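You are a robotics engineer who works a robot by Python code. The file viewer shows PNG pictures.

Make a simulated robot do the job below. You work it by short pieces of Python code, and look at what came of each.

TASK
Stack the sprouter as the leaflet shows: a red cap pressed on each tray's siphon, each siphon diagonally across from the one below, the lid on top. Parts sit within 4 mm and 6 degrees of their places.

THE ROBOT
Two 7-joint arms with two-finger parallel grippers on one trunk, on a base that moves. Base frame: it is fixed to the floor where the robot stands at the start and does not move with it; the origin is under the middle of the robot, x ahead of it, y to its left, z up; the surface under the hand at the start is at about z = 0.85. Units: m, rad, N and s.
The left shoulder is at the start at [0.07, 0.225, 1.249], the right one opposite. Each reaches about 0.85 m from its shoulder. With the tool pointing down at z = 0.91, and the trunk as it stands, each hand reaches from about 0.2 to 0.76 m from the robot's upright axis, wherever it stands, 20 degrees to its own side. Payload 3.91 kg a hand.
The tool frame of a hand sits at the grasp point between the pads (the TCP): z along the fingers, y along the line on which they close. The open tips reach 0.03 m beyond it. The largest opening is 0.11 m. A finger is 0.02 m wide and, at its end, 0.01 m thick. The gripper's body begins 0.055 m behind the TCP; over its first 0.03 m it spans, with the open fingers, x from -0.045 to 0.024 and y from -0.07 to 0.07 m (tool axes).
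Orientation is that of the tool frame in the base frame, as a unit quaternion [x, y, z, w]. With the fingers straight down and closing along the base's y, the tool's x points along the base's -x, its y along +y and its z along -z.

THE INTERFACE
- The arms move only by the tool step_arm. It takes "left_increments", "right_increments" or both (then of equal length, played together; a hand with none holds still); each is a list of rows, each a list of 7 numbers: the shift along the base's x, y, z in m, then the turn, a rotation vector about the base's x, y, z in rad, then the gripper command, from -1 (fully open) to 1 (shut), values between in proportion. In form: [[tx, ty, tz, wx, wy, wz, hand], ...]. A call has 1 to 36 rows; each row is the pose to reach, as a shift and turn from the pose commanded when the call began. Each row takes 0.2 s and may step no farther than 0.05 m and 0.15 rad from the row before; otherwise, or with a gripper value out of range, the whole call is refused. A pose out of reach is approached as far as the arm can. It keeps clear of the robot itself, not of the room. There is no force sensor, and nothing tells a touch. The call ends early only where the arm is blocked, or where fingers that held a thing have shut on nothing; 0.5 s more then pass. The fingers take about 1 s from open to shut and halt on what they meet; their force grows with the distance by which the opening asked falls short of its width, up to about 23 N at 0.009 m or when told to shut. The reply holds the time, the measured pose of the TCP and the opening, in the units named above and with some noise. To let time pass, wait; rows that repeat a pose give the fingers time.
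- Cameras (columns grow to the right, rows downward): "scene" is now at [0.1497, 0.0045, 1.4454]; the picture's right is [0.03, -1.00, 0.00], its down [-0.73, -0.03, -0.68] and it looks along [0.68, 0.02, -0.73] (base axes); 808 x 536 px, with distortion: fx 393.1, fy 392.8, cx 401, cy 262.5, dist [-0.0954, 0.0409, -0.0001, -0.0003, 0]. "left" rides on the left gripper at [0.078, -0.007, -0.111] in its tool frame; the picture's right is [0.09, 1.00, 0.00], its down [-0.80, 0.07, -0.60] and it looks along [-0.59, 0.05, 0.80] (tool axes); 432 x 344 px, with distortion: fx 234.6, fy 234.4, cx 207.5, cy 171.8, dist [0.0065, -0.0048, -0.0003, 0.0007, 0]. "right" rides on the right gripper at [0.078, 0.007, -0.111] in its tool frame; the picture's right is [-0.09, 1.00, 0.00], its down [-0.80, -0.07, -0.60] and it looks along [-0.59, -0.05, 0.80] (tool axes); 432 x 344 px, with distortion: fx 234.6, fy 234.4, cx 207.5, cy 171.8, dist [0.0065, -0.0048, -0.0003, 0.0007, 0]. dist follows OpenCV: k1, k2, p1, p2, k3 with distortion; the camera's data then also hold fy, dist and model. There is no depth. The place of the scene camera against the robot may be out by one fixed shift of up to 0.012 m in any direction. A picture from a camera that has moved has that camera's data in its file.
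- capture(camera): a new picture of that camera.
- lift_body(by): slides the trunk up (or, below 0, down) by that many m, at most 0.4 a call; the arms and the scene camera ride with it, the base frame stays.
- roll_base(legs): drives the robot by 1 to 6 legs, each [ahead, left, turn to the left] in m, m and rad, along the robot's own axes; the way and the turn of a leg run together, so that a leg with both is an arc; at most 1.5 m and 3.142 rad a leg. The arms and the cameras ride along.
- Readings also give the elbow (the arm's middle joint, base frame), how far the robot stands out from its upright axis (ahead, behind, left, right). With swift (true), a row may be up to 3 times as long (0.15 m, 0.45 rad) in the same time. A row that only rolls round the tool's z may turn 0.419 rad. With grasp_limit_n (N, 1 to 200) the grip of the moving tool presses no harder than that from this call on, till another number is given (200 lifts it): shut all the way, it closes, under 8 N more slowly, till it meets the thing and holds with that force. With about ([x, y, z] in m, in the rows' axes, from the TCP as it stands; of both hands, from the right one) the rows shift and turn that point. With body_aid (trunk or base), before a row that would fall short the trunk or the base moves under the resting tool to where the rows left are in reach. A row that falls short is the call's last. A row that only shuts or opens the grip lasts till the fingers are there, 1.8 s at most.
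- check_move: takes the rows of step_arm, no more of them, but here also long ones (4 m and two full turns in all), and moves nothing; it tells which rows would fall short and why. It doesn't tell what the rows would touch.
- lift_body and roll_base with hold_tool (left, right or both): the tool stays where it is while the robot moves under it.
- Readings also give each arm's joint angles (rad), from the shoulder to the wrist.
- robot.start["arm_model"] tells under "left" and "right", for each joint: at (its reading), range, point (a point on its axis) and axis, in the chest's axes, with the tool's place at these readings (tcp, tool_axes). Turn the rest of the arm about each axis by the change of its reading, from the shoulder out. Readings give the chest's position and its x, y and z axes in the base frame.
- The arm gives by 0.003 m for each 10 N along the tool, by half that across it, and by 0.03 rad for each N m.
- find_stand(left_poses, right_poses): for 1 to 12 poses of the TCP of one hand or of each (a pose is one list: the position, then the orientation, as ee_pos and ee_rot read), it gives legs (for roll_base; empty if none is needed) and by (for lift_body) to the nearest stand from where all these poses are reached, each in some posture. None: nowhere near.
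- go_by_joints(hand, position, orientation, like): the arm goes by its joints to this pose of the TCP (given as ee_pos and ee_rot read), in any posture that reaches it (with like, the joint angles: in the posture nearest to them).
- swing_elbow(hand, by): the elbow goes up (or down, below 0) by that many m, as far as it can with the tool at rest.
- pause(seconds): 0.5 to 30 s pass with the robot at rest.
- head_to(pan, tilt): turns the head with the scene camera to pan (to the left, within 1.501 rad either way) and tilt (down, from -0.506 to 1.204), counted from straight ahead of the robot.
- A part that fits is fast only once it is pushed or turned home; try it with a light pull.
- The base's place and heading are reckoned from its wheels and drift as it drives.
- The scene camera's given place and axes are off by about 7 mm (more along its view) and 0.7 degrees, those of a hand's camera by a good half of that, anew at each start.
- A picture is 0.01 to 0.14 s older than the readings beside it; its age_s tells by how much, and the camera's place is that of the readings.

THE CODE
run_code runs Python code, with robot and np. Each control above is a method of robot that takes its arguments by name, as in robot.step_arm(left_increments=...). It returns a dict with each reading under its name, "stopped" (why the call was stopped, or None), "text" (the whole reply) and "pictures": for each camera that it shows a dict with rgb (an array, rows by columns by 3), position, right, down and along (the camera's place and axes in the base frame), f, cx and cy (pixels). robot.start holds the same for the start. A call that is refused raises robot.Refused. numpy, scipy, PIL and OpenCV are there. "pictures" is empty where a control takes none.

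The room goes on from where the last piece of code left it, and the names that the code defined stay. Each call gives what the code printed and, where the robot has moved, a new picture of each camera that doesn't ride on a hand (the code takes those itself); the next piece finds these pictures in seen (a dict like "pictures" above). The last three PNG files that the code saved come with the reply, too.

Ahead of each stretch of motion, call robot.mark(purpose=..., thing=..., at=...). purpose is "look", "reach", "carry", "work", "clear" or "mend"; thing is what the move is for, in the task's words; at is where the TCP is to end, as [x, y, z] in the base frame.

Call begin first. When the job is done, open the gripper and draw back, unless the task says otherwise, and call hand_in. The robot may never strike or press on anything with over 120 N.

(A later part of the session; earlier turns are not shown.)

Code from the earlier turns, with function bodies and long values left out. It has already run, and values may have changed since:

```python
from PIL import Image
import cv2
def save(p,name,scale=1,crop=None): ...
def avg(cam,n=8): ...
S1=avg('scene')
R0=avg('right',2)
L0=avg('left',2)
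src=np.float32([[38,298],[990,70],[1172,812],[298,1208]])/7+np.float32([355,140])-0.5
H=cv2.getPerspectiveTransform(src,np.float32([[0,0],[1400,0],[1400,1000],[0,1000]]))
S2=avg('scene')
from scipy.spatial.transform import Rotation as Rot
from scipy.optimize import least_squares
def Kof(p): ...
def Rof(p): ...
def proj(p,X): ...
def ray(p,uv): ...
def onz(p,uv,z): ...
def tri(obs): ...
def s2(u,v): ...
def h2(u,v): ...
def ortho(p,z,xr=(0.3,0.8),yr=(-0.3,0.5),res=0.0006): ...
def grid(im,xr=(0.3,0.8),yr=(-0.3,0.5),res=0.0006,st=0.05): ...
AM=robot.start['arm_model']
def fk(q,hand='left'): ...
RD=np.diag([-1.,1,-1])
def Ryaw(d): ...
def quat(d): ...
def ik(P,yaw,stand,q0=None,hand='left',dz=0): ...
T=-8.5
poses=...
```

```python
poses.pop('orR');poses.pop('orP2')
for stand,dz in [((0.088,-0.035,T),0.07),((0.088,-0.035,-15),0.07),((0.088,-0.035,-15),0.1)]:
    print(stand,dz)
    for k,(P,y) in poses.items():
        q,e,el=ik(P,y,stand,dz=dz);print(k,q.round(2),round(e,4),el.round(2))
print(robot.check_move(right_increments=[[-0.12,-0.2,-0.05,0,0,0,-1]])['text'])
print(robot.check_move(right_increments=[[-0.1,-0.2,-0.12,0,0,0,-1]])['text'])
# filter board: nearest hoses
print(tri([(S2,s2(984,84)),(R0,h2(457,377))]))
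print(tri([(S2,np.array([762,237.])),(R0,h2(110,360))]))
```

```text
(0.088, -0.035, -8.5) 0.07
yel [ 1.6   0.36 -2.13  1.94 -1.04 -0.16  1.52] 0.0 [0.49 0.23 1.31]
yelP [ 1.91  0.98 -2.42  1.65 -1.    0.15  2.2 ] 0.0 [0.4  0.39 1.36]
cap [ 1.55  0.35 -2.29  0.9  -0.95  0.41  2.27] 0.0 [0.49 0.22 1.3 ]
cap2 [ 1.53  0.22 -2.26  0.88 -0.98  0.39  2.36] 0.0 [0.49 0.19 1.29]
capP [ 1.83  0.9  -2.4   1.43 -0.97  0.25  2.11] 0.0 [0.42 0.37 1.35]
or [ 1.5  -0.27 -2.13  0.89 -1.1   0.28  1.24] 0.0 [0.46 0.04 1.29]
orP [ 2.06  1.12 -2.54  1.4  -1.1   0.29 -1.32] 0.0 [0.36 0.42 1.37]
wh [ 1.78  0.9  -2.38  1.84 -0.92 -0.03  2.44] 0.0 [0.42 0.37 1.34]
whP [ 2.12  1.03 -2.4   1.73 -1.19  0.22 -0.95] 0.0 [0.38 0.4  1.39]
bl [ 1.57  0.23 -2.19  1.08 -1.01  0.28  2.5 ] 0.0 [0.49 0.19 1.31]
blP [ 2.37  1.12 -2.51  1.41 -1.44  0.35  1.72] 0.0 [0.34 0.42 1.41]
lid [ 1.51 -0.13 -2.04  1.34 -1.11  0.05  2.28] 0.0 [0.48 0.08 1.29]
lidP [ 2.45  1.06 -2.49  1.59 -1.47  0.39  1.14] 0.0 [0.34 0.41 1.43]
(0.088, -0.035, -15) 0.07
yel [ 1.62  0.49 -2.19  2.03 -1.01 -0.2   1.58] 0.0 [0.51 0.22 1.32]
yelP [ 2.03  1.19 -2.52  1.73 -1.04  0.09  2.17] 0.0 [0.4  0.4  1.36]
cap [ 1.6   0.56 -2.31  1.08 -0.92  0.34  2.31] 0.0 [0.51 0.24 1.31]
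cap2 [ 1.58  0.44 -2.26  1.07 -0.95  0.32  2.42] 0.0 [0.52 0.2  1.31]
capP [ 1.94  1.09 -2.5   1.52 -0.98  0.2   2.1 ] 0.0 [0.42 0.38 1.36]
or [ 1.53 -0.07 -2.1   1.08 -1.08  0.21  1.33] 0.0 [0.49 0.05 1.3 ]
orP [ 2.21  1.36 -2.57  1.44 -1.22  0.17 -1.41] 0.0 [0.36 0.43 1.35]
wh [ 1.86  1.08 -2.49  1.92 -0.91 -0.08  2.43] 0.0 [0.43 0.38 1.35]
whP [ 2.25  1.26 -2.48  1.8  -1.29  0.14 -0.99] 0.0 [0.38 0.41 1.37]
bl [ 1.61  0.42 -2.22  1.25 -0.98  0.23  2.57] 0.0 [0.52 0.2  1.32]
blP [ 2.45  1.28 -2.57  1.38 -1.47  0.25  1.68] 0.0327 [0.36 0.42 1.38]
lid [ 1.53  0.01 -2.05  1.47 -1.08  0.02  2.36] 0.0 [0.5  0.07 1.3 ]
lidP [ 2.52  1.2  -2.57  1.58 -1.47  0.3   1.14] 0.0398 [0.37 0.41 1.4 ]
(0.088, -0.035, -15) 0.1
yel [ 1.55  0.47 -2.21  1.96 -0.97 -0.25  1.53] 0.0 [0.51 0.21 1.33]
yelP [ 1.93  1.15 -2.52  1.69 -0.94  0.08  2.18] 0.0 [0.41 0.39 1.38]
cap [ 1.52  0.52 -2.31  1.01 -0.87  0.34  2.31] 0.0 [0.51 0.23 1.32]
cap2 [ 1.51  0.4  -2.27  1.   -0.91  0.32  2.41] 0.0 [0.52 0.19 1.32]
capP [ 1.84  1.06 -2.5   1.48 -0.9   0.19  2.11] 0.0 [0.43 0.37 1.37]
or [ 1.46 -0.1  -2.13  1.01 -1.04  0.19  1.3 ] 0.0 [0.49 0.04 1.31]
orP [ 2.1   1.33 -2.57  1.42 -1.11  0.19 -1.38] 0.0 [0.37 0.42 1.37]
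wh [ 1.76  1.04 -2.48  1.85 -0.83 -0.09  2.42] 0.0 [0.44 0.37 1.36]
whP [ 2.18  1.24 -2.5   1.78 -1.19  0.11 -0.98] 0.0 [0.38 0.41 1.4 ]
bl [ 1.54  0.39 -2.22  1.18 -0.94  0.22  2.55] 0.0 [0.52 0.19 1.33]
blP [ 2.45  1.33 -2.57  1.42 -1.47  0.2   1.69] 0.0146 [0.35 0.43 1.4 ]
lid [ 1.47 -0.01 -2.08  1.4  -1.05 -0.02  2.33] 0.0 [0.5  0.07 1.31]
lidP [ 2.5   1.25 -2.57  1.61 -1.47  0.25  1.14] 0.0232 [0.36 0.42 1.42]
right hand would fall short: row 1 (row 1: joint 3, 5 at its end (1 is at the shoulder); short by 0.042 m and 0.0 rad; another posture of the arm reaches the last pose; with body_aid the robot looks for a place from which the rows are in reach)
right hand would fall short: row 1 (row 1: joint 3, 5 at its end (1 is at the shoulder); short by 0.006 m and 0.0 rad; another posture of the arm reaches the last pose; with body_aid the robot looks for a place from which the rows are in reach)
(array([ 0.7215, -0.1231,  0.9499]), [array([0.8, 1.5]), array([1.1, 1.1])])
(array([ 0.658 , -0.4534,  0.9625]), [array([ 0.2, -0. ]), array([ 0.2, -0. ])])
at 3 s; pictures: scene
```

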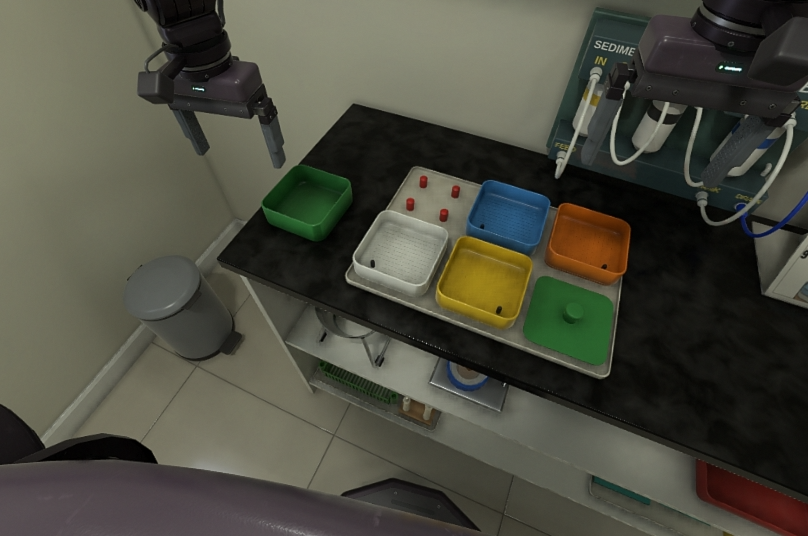

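```python
def ease(n):
    s=np.arange(1,n+1)/n; return s*s*(3-2*s)
rows=[list(np.array([-0.05,-0.19,-0.11])*s)+[0,0,0,-1] for s in ease(8)]
c=robot.check_move(right_increments=rows);print(c)
if 'fall short' not in c['text'] or 'no row' in c['text']:
    robot.mark(purpose='clear',thing='idle right hand, out of the way of the trays',at=[0.438,-0.334,1.091])
    r=robot.step_arm(right_increments=rows);print(r['stopped'],r['right_ee_pos'],r['pictures'].keys())
    robot.mark(purpose='reach',thing='yellow tray',at=[0.634,0.233,1.173])
    r=robot.lift_body(by=0.07)
    # arc leg that ends at (0.088,-0.035), heading T
    th=np.radians(T);V=np.array([[np.sin(th),-(1-np.cos(th))],[1-np.cos(th),np.sin(th)]])/th
    l=np.linalg.solve(V,[0.087,-0.034]);print(l)
    r=robot.roll_base(legs=[[l[0],l[1],th]]);print(r['text'])
    S3=avg('scene',4);L1=avg('left',4);R1=avg('right',4)
    save(L1,'a.png',2);save(R1,'b.png',2)
    print(robot.capture(camera='left')['text'])
```

```text
{'stopped': None, 'text': 'every row is in reach', 'every row is in reach': '', 'pictures': {}}
None [0.4372, -0.3356, 1.092] dict_keys([])
[ 0.0894 -0.0275]
t: 9.1
left_ee_pos: [0.6329, 0.2335, 1.173]
left_ee_rot: [0.072, 0.997, -0.001, -0.003]
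left_gripper_width: 0.11
left_joint angles: [2.342, 0.885, -2.293, 1.621, -1.466, 0.452, 2.157]
left_elbow: [0.3728, 0.3739, 1.4519]
right_ee_pos: [0.4701, -0.4289, 1.1617]
right_ee_rot: [0.072, 0.997, 0.0, -0.001]
right_gripper_width: 0.1101
right_joint angles: [2.609, 0.984, -2.529, 1.943, -1.375, 0.457, 2.313]
right_elbow: [0.1891, -0.5219, 1.4658]
trunk travel left (down, up): [-0.814, 0.126]
robot x, y, heading: [0.0845, -0.0337, -0.148]
stands out: [0.553, 0.265, 0.526, 0.55]
chest position: [0.0926, -0.0354, 1.32]
chest axes: [[0.9893, -0.1455, -0.0046], [0.1455, 0.9894, 0.0006], [0.0044, -0.0013, 1.0]]
head pan, tilt: [0.251, 0.949]
taken
at 9 s; pictures: scene, a.png, b.png
```

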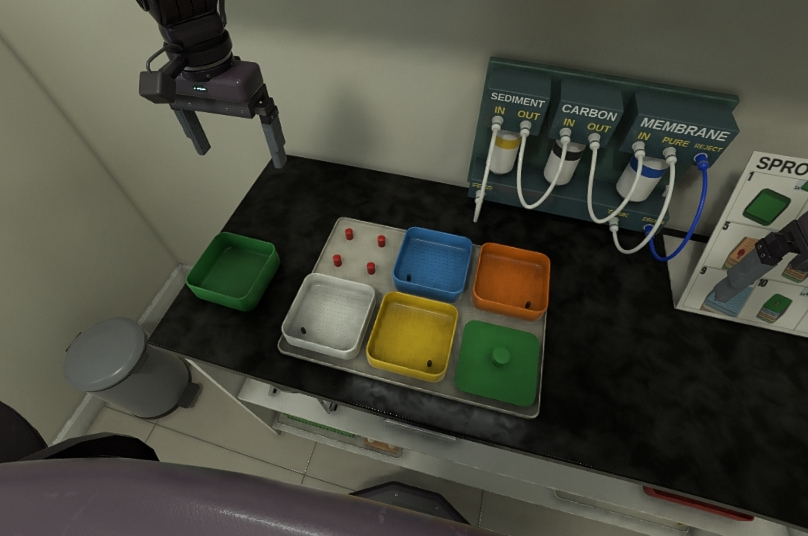

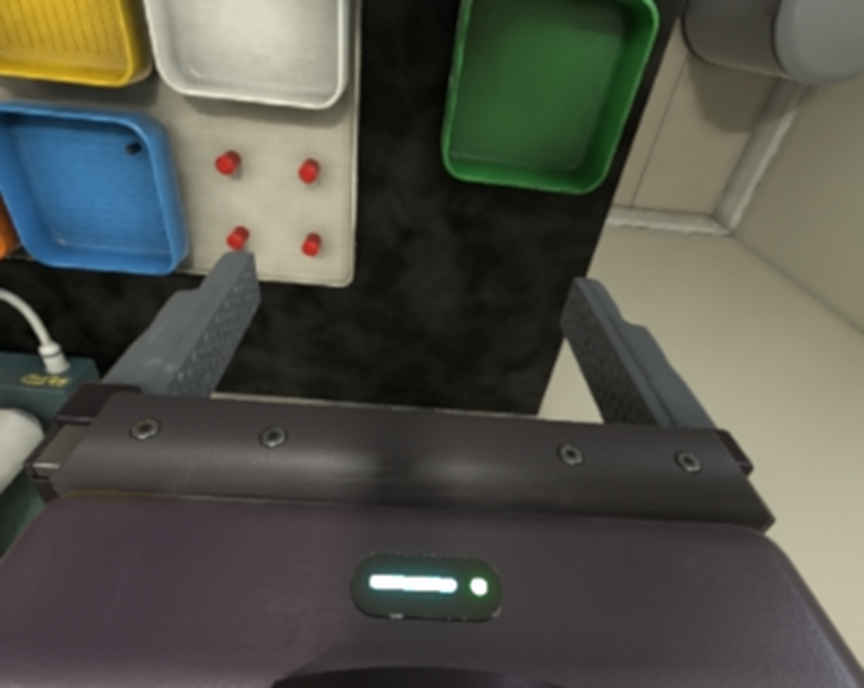

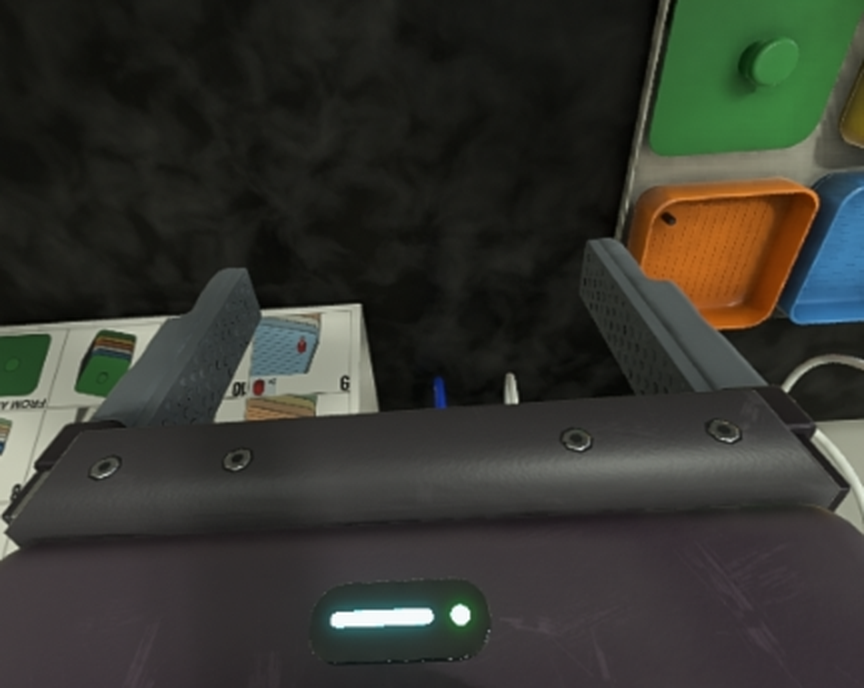

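```python
last=r
CMD={'p':np.array(r['left_ee_pos']),'R':Rot.from_quat(r['left_ee_rot']).as_matrix(),'yaw':T,'w':0.11}
def gcmd(w): return float(np.clip(1-2*w/0.11,-1,1))
def plan(wps,w=None,v=0.04,om=0.14,blend=0.03,ramp=2,wfrac=0.7,tilt=None):
    # wps: [(pos,yaw)], corners rounded; returns rows
    L=v/om
    P=[np.r_[CMD['p'],np.radians(CMD['yaw'])*L]]+[np.r_[np.array(p,float),np.radians(y)*L] for p,y in wps]
    def nrm(d): return max(np.linalg.norm(d[:3]),abs(d[3]))
    pts=[P[0]]
    for i in range(1,len(P)-1):
        a=P[i-1]-P[i];b=P[i+1]-P[i]
        A=P[i]+a*min(0.5,blend/max(nrm(a),1e-9));B=P[i]+b*min(0.5,blend/max(nrm(b),1e-9))
        for t in np.linspace(0,1,9): pts.append((1-t)**2*A+2*t*(1-t)*P[i]+t*t*B)
    pts.append(P[-1]);pts=np.array(pts)
    s=np.r_[0,np.cumsum([nrm(d)+1e-9 for d in np.diff(pts,axis=0)])]
    n=1
    while True:
        wts=np.array([min(1,(i+1)/(ramp+1),(n-i)/(ramp+1)) for i in range(n)])
        if wts.sum()*v>=s[-1]: break
        n+=1
    ss=np.cumsum(wts)/wts.sum()*s[-1]
    E0=Rot.from_matrix(Ryaw(CMD['yaw']).T@CMD['R']).as_rotvec()
    E1=np.zeros(3) if tilt is None else Ryaw(wps[-1][1]).T@np.array(tilt)
    w=CMD['w'] if w is None else w
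    rows=[];poses=[]
    for k,x in enumerate(ss):
        q=np.array([np.interp(x,s,pts[:,j]) for j in range(4)]);f=x/s[-1];yw=np.degrees(q[3]/L)
        R=Ryaw(yw)@Rot.from_rotvec(E0*(1-f)+E1*f).as_matrix()
        ww=w if abs(w-CMD['w'])<0.03 else CMD['w']+(w-CMD['w'])*min(1,(k+1)/max(1,min(n*wfrac,5)))
        rows.append([float(a) for a in np.r_[q[:3]-CMD['p'],Rot.from_matrix(R@CMD['R'].T).as_rotvec(),gcmd(ww)]]);poses.append((q[:3],R,yw,ww))
    return rows,poses
def report(r):
    p=np.array(r['left_ee_pos']);e=Rot.from_matrix(Rot.from_quat(r['left_ee_rot']).as_matrix()@CMD['R'].T).as_rotvec()
    print('t',r['t'],'stop',r['stopped'],'pos',p,'err mm',((p-CMD['p'])*1000).round(1),'rot',e.round(3),'w',r['left_gripper_width'],'q',r['left_joint angles'])
def go(wps,w=None,lim=None,**k):
    global last
    rows,poses=plan(wps,w,**k)
    assert len(rows)<=36,len(rows)
    c=robot.check_move(left_increments=rows)
    if 'every row is in reach' not in c['text']: raise RuntimeError(c['text'])
    kw={} if lim is None else {'grasp_limit_n':lim}
    last=robot.step_arm(left_increments=rows,**kw)
    CMD['p'],CMD['R'],CMD['yaw'],CMD['w']=poses[-1]
    report(last)
    if last['stopped']: print(last['text']);raise RuntimeError('stopped')
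    return last
def grip(w,lim=None):
    global last
    kw={} if lim is None else {'grasp_limit_n':lim}
    last=robot.step_arm(left_increments=[[0,0,0,0,0,0,gcmd(w)]],**kw);CMD['w']=w;report(last);return last
V={}
def snap(name,n=4,show=True):
    p=avg('left',n);p['tcp']=np.array(last['left_ee_pos']);p['Rt']=Rot.from_quat(last['left_ee_rot']).as_matrix();p['cmd']=dict(CMD);p['w']=last['left_gripper_width'];V[name]=p
    if show: save(p,name+'.png',3,(0,0,432,240))
    return p
snap('v1',show=False)
ps=[robot.capture(camera='left')['pictures']['left'] for i in range(5)]
print(np.array([np.r_[p['position'],p['along']] for p in ps]))
robot.mark(purpose='reach',thing='yellow tray',at=[0.45,-0.017,0.905])
go([([0.47,0.0,1.03],T-85)],w=0.035)
p=snap('v2')
for k in V: p=V[k];print(p['Rt'].T@(p['position']-p['tcp']),(p['Rt'].T@Rof(p)).T.ravel())
```

```text
[[ 0.5543  0.2379  1.2856  0.5914 -0.0345 -0.8056]
 [ 0.5543  0.2379  1.2856  0.5914 -0.0345 -0.8056]
 [ 0.5543  0.2379  1.2856  0.5914 -0.0345 -0.8056]
 [ 0.5543  0.2379  1.2856  0.5914 -0.0345 -0.8056]
 [ 0.5543  0.2379  1.2856  0.5914 -0.0345 -0.8056]]
t 12.2 stop None pos [ 0.4689 -0.0021  1.0307] err mm [-1.1 -2.1  0.7] rot [-0.003  0.003 -0.007] w 0.0347 q [2.046, 0.431, -2.168, 2.136, -1.023, 0.168, 1.698]
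[ 0.0791 -0.0072 -0.1121] [ 0.0853  0.9963 -0.0022 -0.7992  0.0671 -0.5973 -0.595   0.0528  0.802 ]
[ 0.0797 -0.0082 -0.1108] [ 0.0885  0.9961 -0.0005 -0.801   0.0708 -0.5945 -0.5921  0.053   0.8041]
at 12 s; pictures: scene, v2.png
```

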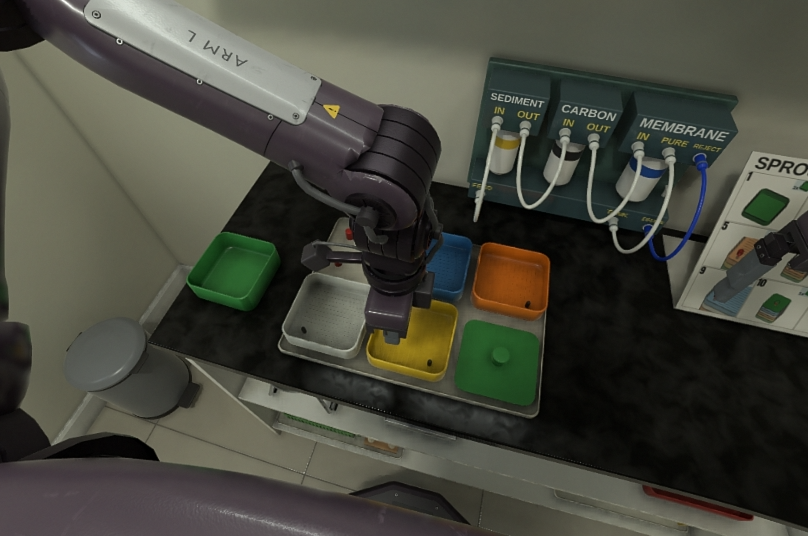

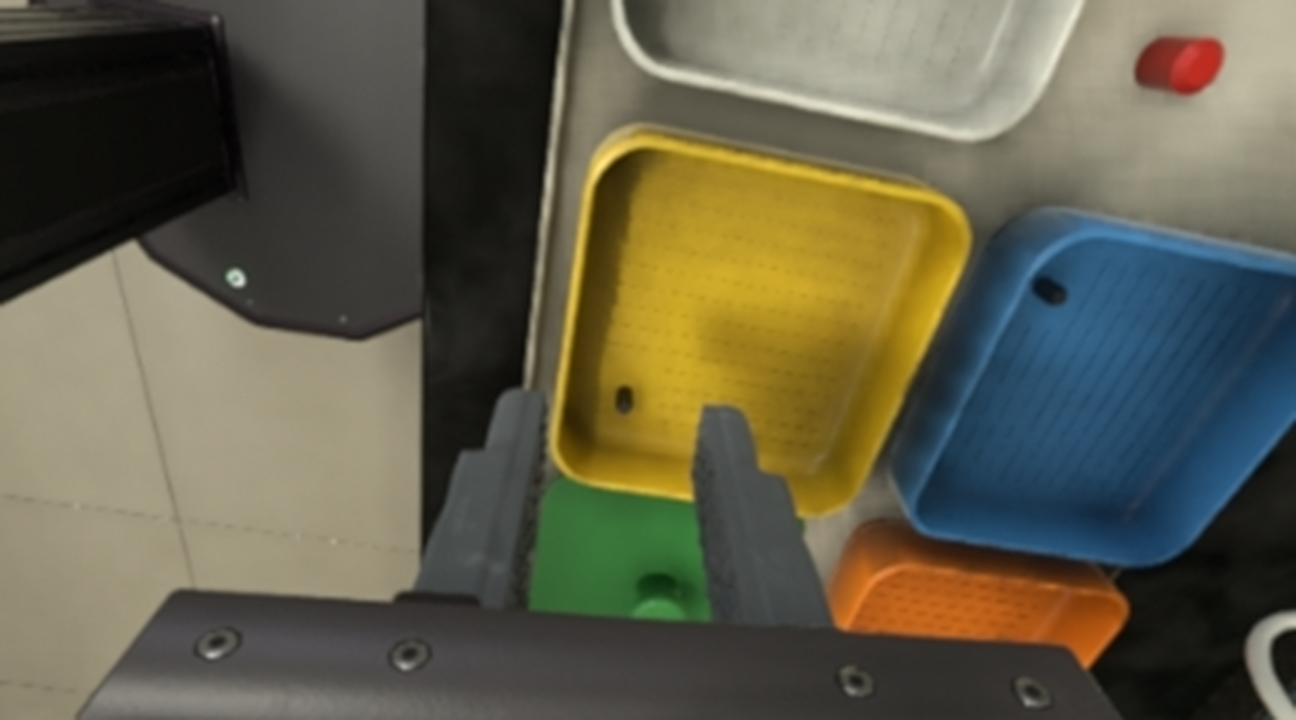

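```python
from scipy.ndimage import map_coordinates,gaussian_filter1d
old=V['v2']['position'].copy();p=snap('v2',show=False);print(old,p['position'],p['Rt'].T@(p['position']-p['tcp']))
for k in V: V[k]['cam']='L'
for n,p,c,e in [('L0',L0,'L',1),('R0',R0,'R',1),('S2',S2,'S',1),('S3',S3,'S',0),('R1',R1,'R',0)]:
    p['cam']=c;p['early']=e;p['w']=0.11;V[n]=p
X={'cL':np.zeros(6),'cR':np.zeros(6),'cS':np.zeros(6),'early':np.zeros(3),'shape':np.array([0.0675,0.022]),'zr':np.array([0.897]),
 'green':np.array([0.618,0.328,np.radians(T),0.003]),'white':np.array([0.54,0.122,np.radians(T),0]),'yellow':np.array([0.515,-0.027,np.radians(T),0]),'blue':np.array([0.670,-0.054,np.radians(T),0]),'orange':np.array([0.645,-0.203,np.radians(T),0])}
def cam(n,X):
    p=V[n];c=X['c'+p['cam']];R=Rof(p);pos=p['position']+R@c[:3];R=R@Rot.from_rotvec(c[3:]).as_matrix()
    if 'n_'+n in X:
        d=X['n_'+n];pos=pos+d[:3];R=Rot.from_rotvec(d[3:]).as_matrix()@R
    if p.get('early'):
        e=X['early'];Re=Rot.from_euler('z',e[2]).as_matrix();pos=Re@pos+[e[0],e[1],0];R=Re@R
    q=dict(p);q['position']=pos;q['right'],q['down'],q['along']=R.T;return q
def rsq(a,r,ns=10,nc=4):
    P=[];N=[]
    for k in range(4):
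        c,s=np.cos(k*np.pi/2),np.sin(k*np.pi/2);M=np.array([[c,-s],[s,c]])
        for t in (np.arange(ns)+.5)/ns*2-1: P.append(M@[a,t*(a-r)]);N.append(M@[1,0])
        for t in (np.arange(nc)+.5)/nc*np.pi/2: n=np.array([np.cos(t),np.sin(t)]);P.append(M@(a-r+r*n));N.append(M@n)
    return np.array(P),np.array(N)
_P1,_N=rsq(1,0)
def rim(o,X,inset=0,dz=0):
    a,r=X['shape'];P=_P1*(a-r)+_N*r;N=_N;P=P-N*np.reshape(inset,(-1,1))
    x=X[o];R=Rot.from_euler('z',x[2]).as_matrix()
    if len(x)>4: R=Rot.from_rotvec([x[4],x[5],0]).as_matrix()@R
    return np.c_[P,np.full(len(P),dz)]@R.T+[x[0],x[1],X['zr'][0]+x[3]],np.c_[N,np.zeros(len(N))]@R.T
def samp(img,uv): return np.stack([map_coordinates(img[...,c].astype(float),[uv[...,1],uv[...,0]],order=1,mode='nearest') for c in range(3)],-1)
def iscol(c,name):
    r,g,b=c[...,0],c[...,1],c[...,2]
    name=name.split('_')[0]
    return {'green':(g>1.25*r)&(g>1.25*b)&(g>25),'lid':(g>1.25*r)&(g>1.25*b)&(g>25),'white':(c.min(-1)>115)&(c.min(-1)>0.75*c.max(-1)),'yellow':(g>1.5*b)&(r>g)&(g>0.7*r)&(r>70),'blue':(b>1.5*r)&(b>g)&(b>60),'orange':(r>1.35*g)&(g>1.3*b)&(r>70),'red':(r>1.7*g)&(r>1.7*b)&(g<1.5*b)}[name]
def gmask(n):
    p=V[n];m=np.zeros(p['rgb'].shape[:2],np.uint8)
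    if p['cam']=='S': return m
    sg=1 if p['cam']=='L' else -1
    q=dict(p);q['position']=np.array([0.079,-0.007*sg,-0.1115]);q['right']=np.array([.0875*sg,.996,0]);q['down']=np.array([-.801,.07*sg,-.595]);q['along']=np.array([-.593,.052*sg,.803])
    w=p['w']/2
    for s in(-1,1):
        for z0,z1,th in[(0,0.031,0.011),(-0.055,0.006,0.02)]:
            B=np.array([[x,s*y,z] for x in(-.011,.011) for y in(w,w+th) for z in(z0,z1)])
            cv2.fillConvexPoly(m,cv2.convexHull(proj(q,B).round().astype(np.int32)),1)
    m=cv2.dilate(m,np.ones((13,13),np.uint8))
    cv2.fillPoly(m,[np.array([[0,187],[432,215],[432,344],[0,344]] if sg==1 else [[0,210],[432,185],[432,344],[0,344]])],1)
    return m
def subpk(g,ts,rng):
    ok=np.abs(ts)<=rng;i=np.argmax(np.where(ok,g,-1e9))
    if i==0 or i==len(g)-1 or g[i]<g[i-1] or g[i]<g[i+1]: return None,0
    d=g[i-1]-2*g[i]+g[i+1]
    return ts[i]+(0.5*(g[i-1]-g[i+1])/d*(ts[1]-ts[0]) if d<0 else 0),g[i]
WT=0.003
def meas_rim(n,o,X,rng):
    p=cam(n,X);P,N=rim(o,X);d=p['position']-P;d/=np.linalg.norm(d,axis=1,keepdims=True);fc=(N*d).sum(1)
    inset=np.where(fc>0,WT/2,0);P,N=rim(o,X,inset)
    uv=proj(p,P);tg=proj(p,P+np.cross([0,0,1],N)*1e-3)-uv;tg/=np.linalg.norm(tg,axis=1,keepdims=True);nn=np.c_[tg[:,1],-tg[:,0]]
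    nn*=np.sign(((proj(p,P+N*1e-3)-uv)*nn).sum(1))[:,None]
    Hh,W=p['rgb'].shape[:2];m=gmask(n);ts=np.arange(-rng-3,rng+3.01,0.25);out=[]
    dep=(P-p['position'])@p['along']/np.linalg.norm(P-p['position'],axis=1)
    for i in range(len(P)):
        u,v=uv[i]
        if dep[i]<0.5 or not(4<u<W-5 and 4<v<Hh-5) or m[int(v),int(u)]: continue
        pr=np.mean([samp(p['rgb'],uv[i]+ts[:,None]*nn[i]+k*tg[i]) for k in(-1.5,-.5,.5,1.5)],0)
        if fc[i]<=0:
            g=np.linalg.norm(gaussian_filter1d(pr,2.5,axis=0,order=1),axis=1)*4
            ins=np.roll(iscol(pr,o),6);outs=np.roll(iscol(pr,o),-10) if not o.startswith('white') else gaussian_filter1d(pr.sum(1),2.5,order=1)>0
            t,s=subpk(np.where(ins&~outs,g,g*0.01),ts,rng)
            if t is None or s<5: continue
            t2,s=subpk(g,ts-t,0.8)
            if t2 is None: continue
            t+=t2
        else:
            if fc[i]<0.12: continue
            g=-gaussian_filter1d(pr.mean(1),3,order=2)*16
            t,s=subpk(g*iscol(pr,o),ts,rng)
            if t is None or s<1.5: continue
        out.append((i,uv[i]+t*nn[i],nn[i],1 if fc[i]<=0 else 0.6))
    if not out: return None
    idx=np.array([a[0] for a in out]);U=np.array([a[1] for a in out]);Nn=np.array([a[2] for a in out]);wt=np.array([a[3] for a in out])
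    return {'n':n,'o':o,'U':U,'f':lambda X,p:((proj(p,rim(o,X,inset)[0][idx])-U)*Nn).sum(1)*wt}
PRI={'cL':[.003]*3+[.005]*3,'cR':[.003]*3+[.005]*3,'cS':[.008]*3+[.01]*3,'early':[.003,.003,.005]}
def solve(M,X,free,pri={},verbose=True):
    sz=[len(X[k]) for k in free];x0=np.concatenate([X[k] for k in free])
    def un(x):
        Y=dict(X);i=0
        for k,s in zip(free,sz): Y[k]=x[i:i+s];i+=s
        return Y
    def f(x):
        Y=un(x);cs={n:cam(n,Y) for n in set(m['n'] for m in M)}
        r=np.concatenate([m['f'](Y,cs[m['n']]) for m in M])/0.5
        r=np.sign(r)*np.sqrt(2*np.log1p(r*r/2))
        pr=[]
        for k in free:
            if k in pri: pr.append((Y[k]-pri[k][0])/pri[k][1])
            elif k in PRI: pr.append(Y[k]/PRI[k])
            elif k.startswith('n_'): pr.append(Y[k]/np.array([.0004]*3+[.001]*3))
        return np.concatenate([r]+pr)
    s=least_squares(f,x0,x_scale=0.001,max_nfev=15,diff_step=None)
    Y=un(s.x)
    try: sd=np.sqrt(np.diag(np.linalg.inv(s.jac.T@s.jac)))
    except Exception: sd=s.x*np.nan
    if verbose:
        D=un(sd)
        for k in free: print(k,Y[k],'+-',(D[k]*1000).round(1))
        print([(m['n'],m['o'],len(m['U']),round(float(np.median(np.abs(m['f'](Y,cam(m['n'],Y))))),2)) for m in M])
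    return Y
def overlay(n,X,objs,M=(),name=None,sc=3,crop=None,extra=()):
    p=cam(n,X);im=cv2.resize(p['rgb'],None,fx=sc,fy=sc,interpolation=cv2.INTER_CUBIC)
    t=lambda uv:(((uv+.5)*sc-.5)*16).round().astype(np.int32)
    for P in [rim(o,X)[0] for o in objs]+list(extra):
        if (((P-p['position'])@p['along'])/np.linalg.norm(P-p['position'],axis=1)).min()>0.4: cv2.polylines(im,[t(proj(p,P))],True,(255,0,255),1,cv2.LINE_AA,4)
    for m in M:
        if m['n']==n:
            for u in t(m['U']): cv2.circle(im,tuple(int(a) for a in u),28,(0,255,255),-1,cv2.LINE_AA,4)
    if crop is None: crop=(0,0,432,240) if p['cam']!='S' else (160,180,590,430)
    Image.fromarray(im[crop[1]*sc:crop[3]*sc,crop[0]*sc:crop[2]*sc]).save((name or n)+'.png')
TR=['green','white','yellow','blue','orange']
for n in ['v1','v2','L0']: X['n_'+n]=np.zeros(6)
tp={o:(X[o].copy(),np.array([.02,.02,.1,.0002 if o!='green' else .01])) for o in TR}
import time;t0=time.time()
for rng in (7,4,2):
    M=[m for m in [meas_rim(n,o,X,rng) for n in V for o in TR] if m]
    X=solve(M,X,list(X),tp,verbose=rng==2)
print(time.time()-t0)
for n in['v1','v2','S3']: overlay(n,X,TR,M)
```

```text
[0.4664 0.0783 1.1413] [0.4664 0.0783 1.1413] [ 0.0797 -0.0082 -0.1108]
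cL [-0.0007 -0.0031 -0.007   0.005  -0.0051  0.0073] +- [0.6 1.5 1.7 2.1 1.6 1.7]
cR [ 0.0053 -0.0025  0.001   0.0053  0.0013  0.005 ] +- [1.  1.7 1.8 2.3 2.  1.4]
cS [-0.004   0.0069  0.0065 -0.0001  0.0068  0.0032] +- [1.2 1.7 1.8 1.6 1.6 1.5]
early [ 0.0031 -0.0006  0.003 ] +- [0.4 0.5 0.8]
shape [0.0663 0.0206] +- [0.1 0.3]
zr [0.9004] +- [2.1]
green [ 0.6104  0.3273 -0.1882  0.0016] +- [0.6 0.7 3.7 0.5]
white [ 0.5343  0.1237 -0.1685  0.    ] +- [0.5 0.6 2.9 0.2]
yellow [ 0.5099 -0.0228 -0.1668 -0.0002] +- [0.6 0.7 3.1 0.2]
blue [ 0.662  -0.0484 -0.1646  0.    ] +- [0.8 0.7 3.6 0.2]
orange [ 0.6373 -0.1946 -0.1649  0.0002] +- [0.9 0.8 3.9 0.2]
n_v1 [ 0.0004 -0.0001 -0.0007 -0.     -0.0004  0.0013] +- [0.4 0.4 0.3 0.8 0.9 0.8]
n_v2 [ 0.0001  0.      0.001  -0.0006 -0.0006 -0.0007] +- [0.4 0.4 0.4 1.  0.9 0.9]
n_L0 [-0.0005 -0.0001 -0.0002 -0.0007  0.0011 -0.001 ] +- [0.4 0.4 0.3 0.9 0.9 0.9]
[('v1', 'green', 29, 0.12), ('v1', 'white', 24, 0.12), ('v1', 'yellow', 15, 0.11), ('v1', 'blue', 38, 0.11), ('v2', 'white', 19, 0.15), ('v2', 'yellow', 36, 0.16), ('v2', 'blue', 38, 0.09), ('v2', 'orange', 14, 0.11), ('L0', 'green', 55, 0.12), ('L0', 'white', 30, 0.17), ('L0', 'blue', 3, 0.48), ('R0', 'green', 7, 0.29), ('R0', 'white', 45, 0.11), ('R0', 'yellow', 43, 0.09), ('R0', 'blue', 36, 0.12), ('R0', 'orange', 55, 0.12), ('S2', 'green', 54, 0.14), ('S2', 'white', 55, 0.08), ('S2', 'yellow', 55, 0.06), ('S2', 'blue', 54, 0.18), ('S2', 'orange', 46, 0.14), ('S3', 'green', 55, 0.16), ('S3', 'white', 51, 0.13), ('S3', 'yellow', 54, 0.18), ('S3', 'blue', 55, 0.17), ('S3', 'orange', 45, 0.2), ('R1', 'blue', 21, 0.29), ('R1', 'orange', 33, 0.1)]
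8.236934423446655
at 12 s; pictures: v1.png, v2.png, S3.png
```

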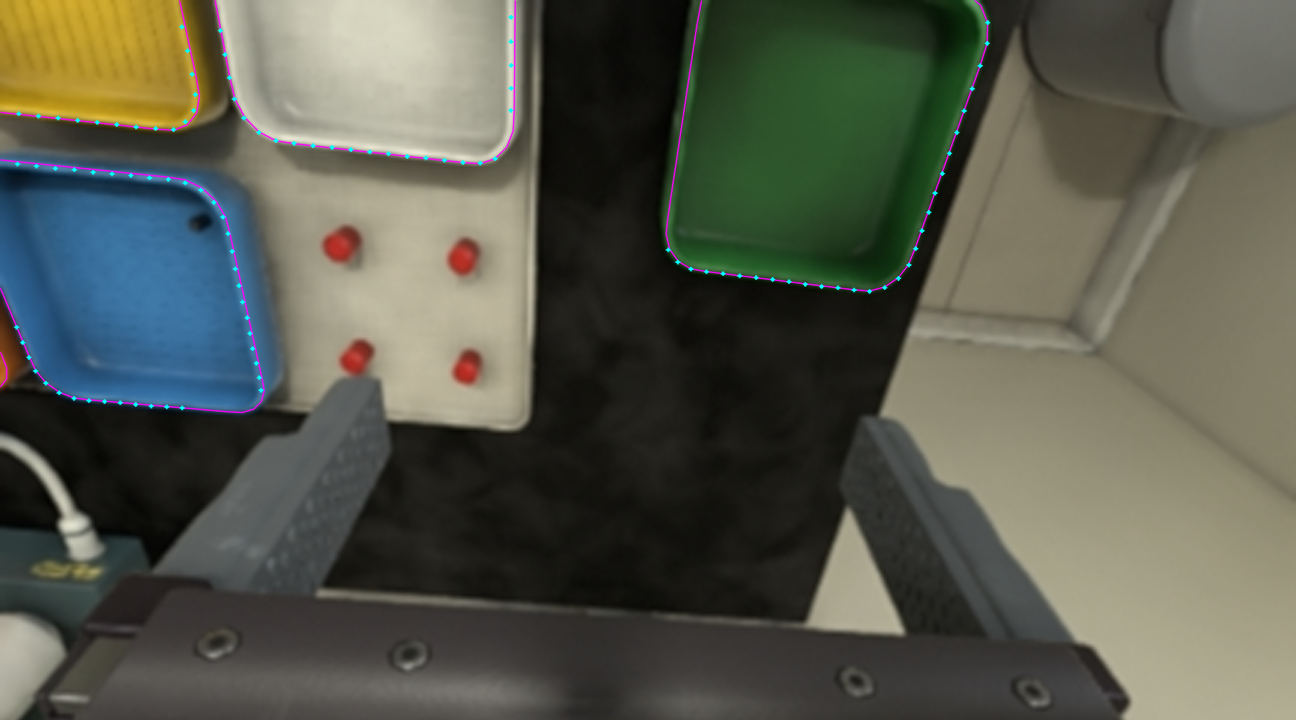

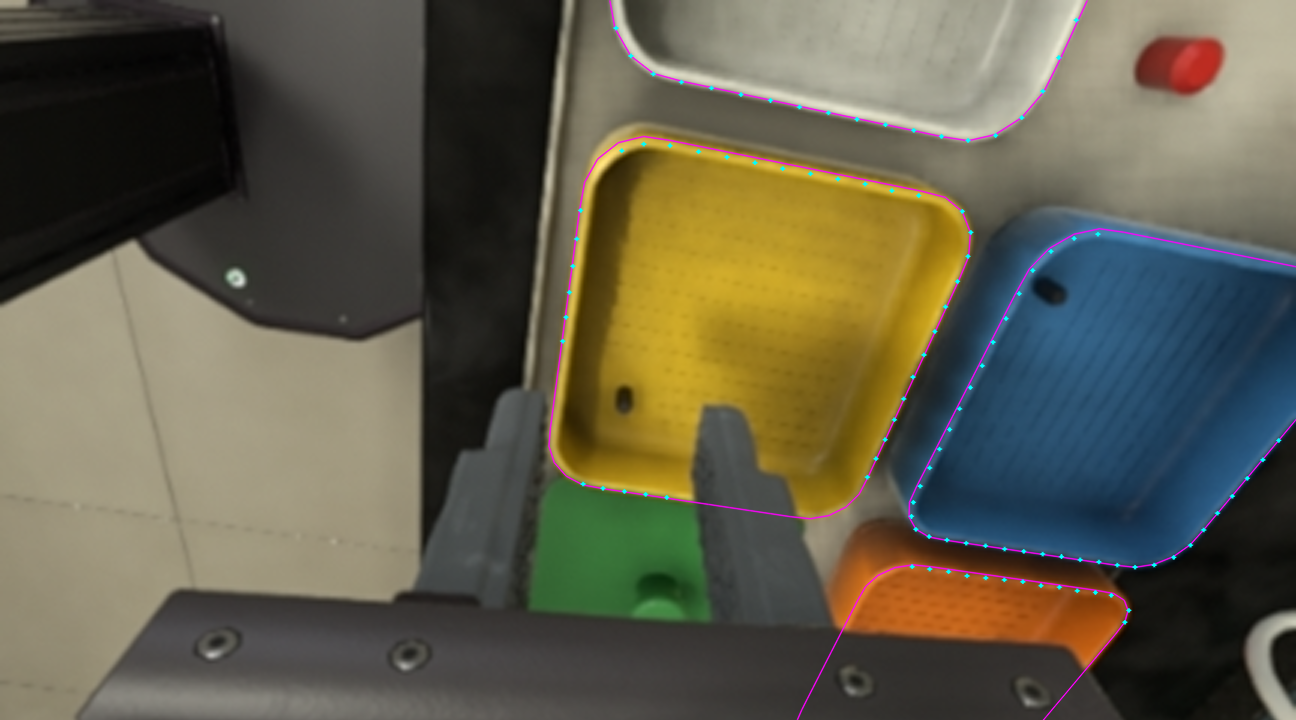

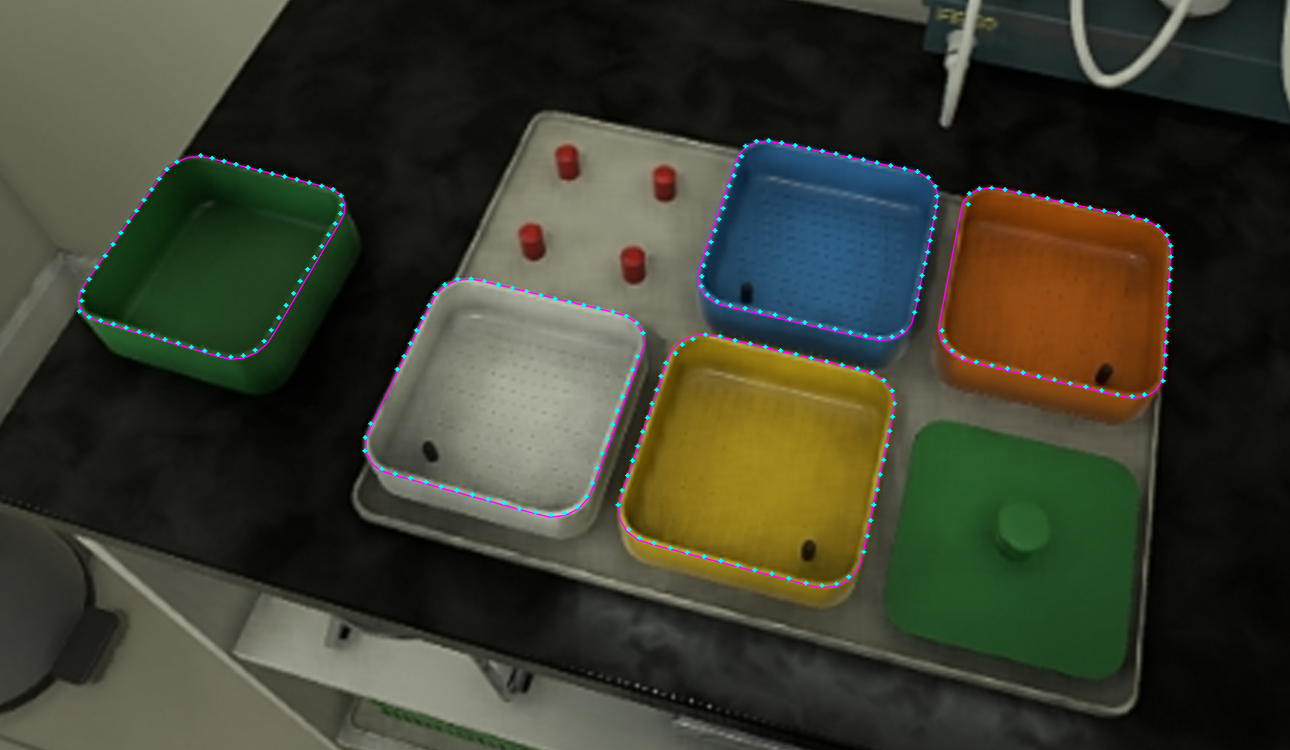

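```python
ANG=np.linspace(0,2*np.pi,24,endpoint=False);CIRC=np.c_[np.cos(ANG),np.sin(ANG),0*ANG]
SI={'white':(-1,1),'blue':(-1,1),'yellow':(-1,-1),'orange':(-1,-1)}
X['capS']=np.array([0.007,0.856,0.02]); X['sipS']=np.array([0.039,0.003,-0.038,-0.024])
for k,uv in {'capA':(532,241),'capB':(632,265),'capC':(567,162),'capD':(664,183)}.items():
    X[k]=onz(cam('S3',X),[[160+uv[0]/3,180+uv[1]/3]],0.866)[0][:2]
def trayR(o,X):
    x=X[o];R=Rot.from_euler('z',x[2]).as_matrix()
    if len(x)>4: R=Rot.from_rotvec([x[4],x[5],0]).as_matrix()@R
    return R,np.array([x[0],x[1],X['zr'][0]+x[3]])
def cyl(o,X):
    if o.startswith('cap'):
        r,z0,h=X['capS'];c=X[o];b=np.array([c[0],c[1],z0 if len(c)<3 else c[2]])
        return np.r_[b+CIRC*r,b+[0,0,h]+CIRC*r]
    s,r,z0,z1=X['sipS'];R,t=trayR(o,X);sx,sy=SI[o.split('_')[0]]
    return np.r_[[s*sx,s*sy,z0]+CIRC*r,[s*sx,s*sy,z1]+CIRC*r]@R.T+t
def meas_cyl(n,o,X,rng=4,usemask=True,fn=None):
    fn=fn or (lambda X:cyl(o,X))
    p=cam(n,X);P=fn(X)
    d=P.mean(0)-p['position']
    if d@p['along']/np.linalg.norm(d)<0.5: return None
    uv=proj(p,P);Hh,W=p['rgb'].shape[:2];m=gmask(n)
    lo=np.floor(uv.min(0)-rng-2).astype(int);hi=np.ceil(uv.max(0)+rng+2).astype(int)
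    if lo.min()<0 or hi[0]>=W or hi[1]>=Hh: return None
    if usemask and m[uv[:,1].astype(int),uv[:,0].astype(int)].mean()>0.2: return None
    gx,gy=np.meshgrid(np.arange(lo[0],hi[0],.125),np.arange(lo[1],hi[1],.125));c=samp(p['rgb'],np.stack([gx,gy],-1))
    inside=np.zeros(gx.shape,np.uint8);cv2.fillConvexPoly(inside,cv2.convexHull(((uv-lo)*8).astype(np.int32)),1);inside=inside>0
    if o.startswith('cap'):
        if iscol(c,'red')[inside].mean()<0.3: return None
        s=-c[...,1]
    else: s=-c.max(-1)
    ring=(cv2.dilate(inside.astype(np.uint8),np.ones((49,49),np.uint8))>0)&~(cv2.dilate(inside.astype(np.uint8),np.ones((33,33),np.uint8))>0)
    fg=np.percentile(s[inside],70 if o.startswith('cap') else 90);bg=np.median(s[ring])
    if fg-bg<20 or (not o.startswith('cap') and fg<-65): return None
    b=(s>(fg+bg)/2).astype(np.uint8)
    nl,lab=cv2.connectedComponents(b);l=np.bincount(lab[inside&(b>0)]).argmax()
    cs=max(cv2.findContours((lab==l).astype(np.uint8),cv2.RETR_EXTERNAL,cv2.CHAIN_APPROX_NONE)[0],key=len)
    if not 0.55<cv2.contourArea(cs)/inside.sum()<1.8: return None
    cs=cs[:,0]/8+lo;D=CIRC[::2,:2];U=cs[(cs@D.T).argmax(0)];h=(U*D).sum(1)
    return {'n':n,'o':o+'*','U':U,'f':lambda X,p:(proj(p,fn(X))@D.T).max(0)-h}
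CAPS=['capA','capB','capC','capD']
for it in range(2):
    M=[m for m in [meas_rim(n,o,X,2) for n in V for o in TR]+[meas_cyl(n,o,X) for n in V for o in CAPS+TR[1:] if not(n=='S2' and o in('blue','orange'))] if m]
    X=solve(M,X,list(X),tp,verbose=it==1)
def fingers(n,w=None):
    p=V[n];w=(p['w'] if w is None else w)/2;out=[]
    for s in(-1,1):
        out.append(np.array([[.01,s*w,-.03],[.01,s*w,.03],[.01,s*(w+.01),.03],[.01,s*w,.03],[-.01,s*w,.03],[-.01,s*w,-.03]])@p['Rt'].T+p['tcp'])
    return out
for n in['v1','v2']: overlay(n,X,[],M,extra=fingers(n),sc=4,crop=(50,0,432,220))
overlay('S3',X,[],[],extra=[rim(o,X,0,dz)[0] for o in('green','white') for dz in(-.04,-.05)],sc=7,crop=(180,225,385,370))
```

```text
cL [-0.0006 -0.0028 -0.0067  0.0061 -0.0061  0.0071] +- [0.6 1.4 1.7 1.7 1.4 1.5]
cR [ 0.0054 -0.0023  0.001   0.006   0.0004  0.0048] +- [1.  1.7 1.8 2.1 1.8 1.3]
cS [-0.0041  0.007   0.0069 -0.0004  0.0075  0.0032] +- [1.2 1.6 1.8 1.5 1.5 1.3]
early [ 0.003  -0.0005  0.0028] +- [0.3 0.5 0.7]
shape [0.0664 0.0205] +- [0.1 0.3]
zr [0.9] +- [2.1]
green [ 0.6106  0.327  -0.1889  0.0014] +- [0.6 0.6 3.5 0.5]
white [ 0.5344  0.1234 -0.1706  0.    ] +- [0.5 0.6 2.5 0.2]
yellow [ 0.5099 -0.0232 -0.1643 -0.0002] +- [0.6 0.6 2.6 0.2]
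blue [ 0.662  -0.0487 -0.167   0.    ] +- [0.7 0.7 2.8 0.2]
orange [ 0.6373 -0.195  -0.1628  0.0002] +- [0.8 0.8 3.2 0.2]
n_v1 [ 0.0005 -0.0001 -0.0009 -0.0001 -0.0005  0.0014] +- [0.4 0.4 0.3 0.8 0.9 0.8]
n_v2 [ 0.0001  0.      0.0011 -0.0005 -0.0008 -0.0007] +- [0.4 0.4 0.3 1.  0.9 0.8]
n_L0 [-0.0006 -0.0001 -0.0002 -0.0008  0.0012 -0.0011] +- [0.4 0.4 0.3 0.8 0.9 0.9]
capS [0.0077 0.858  0.0199] +- [0.1 2.2 0.6]
sipS [ 0.0377  0.0036 -0.0339 -0.0215] +- [0.1 0.1 0.4 0.4]
capA [0.6606 0.1374] +- [0.7 0.7]
capB [0.6488 0.0687] +- [0.7 0.6]
capC [0.7289 0.126 ] +- [0.8 0.7]
capD [0.7174 0.0574] +- [0.8 0.8]
[('v1', 'green', 29, 0.15), ('v1', 'white', 24, 0.13), ('v1', 'yellow', 15, 0.1), ('v1', 'blue', 38, 0.13), ('v2', 'white', 19, 0.21), ('v2', 'yellow', 36, 0.16), ('v2', 'blue', 38, 0.1), ('v2', 'orange', 14, 0.1), ('L0', 'green', 55, 0.14), ('L0', 'white', 30, 0.14), ('L0', 'blue', 3, 0.35), ('R0', 'green', 7, 0.25), ('R0', 'white', 44, 0.1), ('R0', 'yellow', 42, 0.1), ('R0', 'blue', 36, 0.12), ('R0', 'orange', 55, 0.13), ('S2', 'green', 54, 0.13), ('S2', 'white', 55, 0.08), ('S2', 'yellow', 55, 0.09), ('S2', 'blue', 53, 0.16), ('S2', 'orange', 46, 0.14), ('S3', 'green', 55, 0.16), ('S3', 'white', 51, 0.13), ('S3', 'yellow', 54, 0.15), ('S3', 'blue', 55, 0.16), ('S3', 'orange', 45, 0.19), ('R1', 'blue', 21, 0.33), ('R1', 'orange', 33, 0.12), ('v1', 'capA*', 12, 0.15), ('v1', 'capB*', 12, 0.2), ('v1', 'capC*', 12, 0.15), ('v1', 'blue*', 12, 0.23), ('v2', 'capB*', 12, 0.1), ('v2', 'yellow*', 12, 0.15), ('v2', 'blue*', 12, 0.26), ('L0', 'capB*', 12, 0.14), ('L0', 'white*', 12, 0.24), ('R0', 'white*', 12, 0.12), ('R0', 'yellow*', 12, 0.25), ('R0', 'blue*', 12, 0.21), ('R0', 'orange*', 12, 0.07), ('S2', 'capA*', 12, 0.06), ('S2', 'capB*', 12, 0.09), ('S2', 'capC*', 12, 0.06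), ('S2', 'capD*', 12, 0.05), ('S2', 'white*', 12, 0.13), ('S2', 'yellow*', 12, 0.29), ('S3', 'capA*', 12, 0.09), ('S3', 'capB*', 12, 0.08), ('S3', 'capC*', 12, 0.1), ('S3', 'capD*', 12, 0.05), ('S3', 'white*', 12, 0.2), ('S3', 'yellow*', 12, 0.11), ('S3', 'blue*', 12, 0.17), ('S3', 'orange*', 12, 0.26), ('R1', 'orange*', 12, 0.09)]
at 12 s; pictures: v1.png, v2.png, S3.png
```

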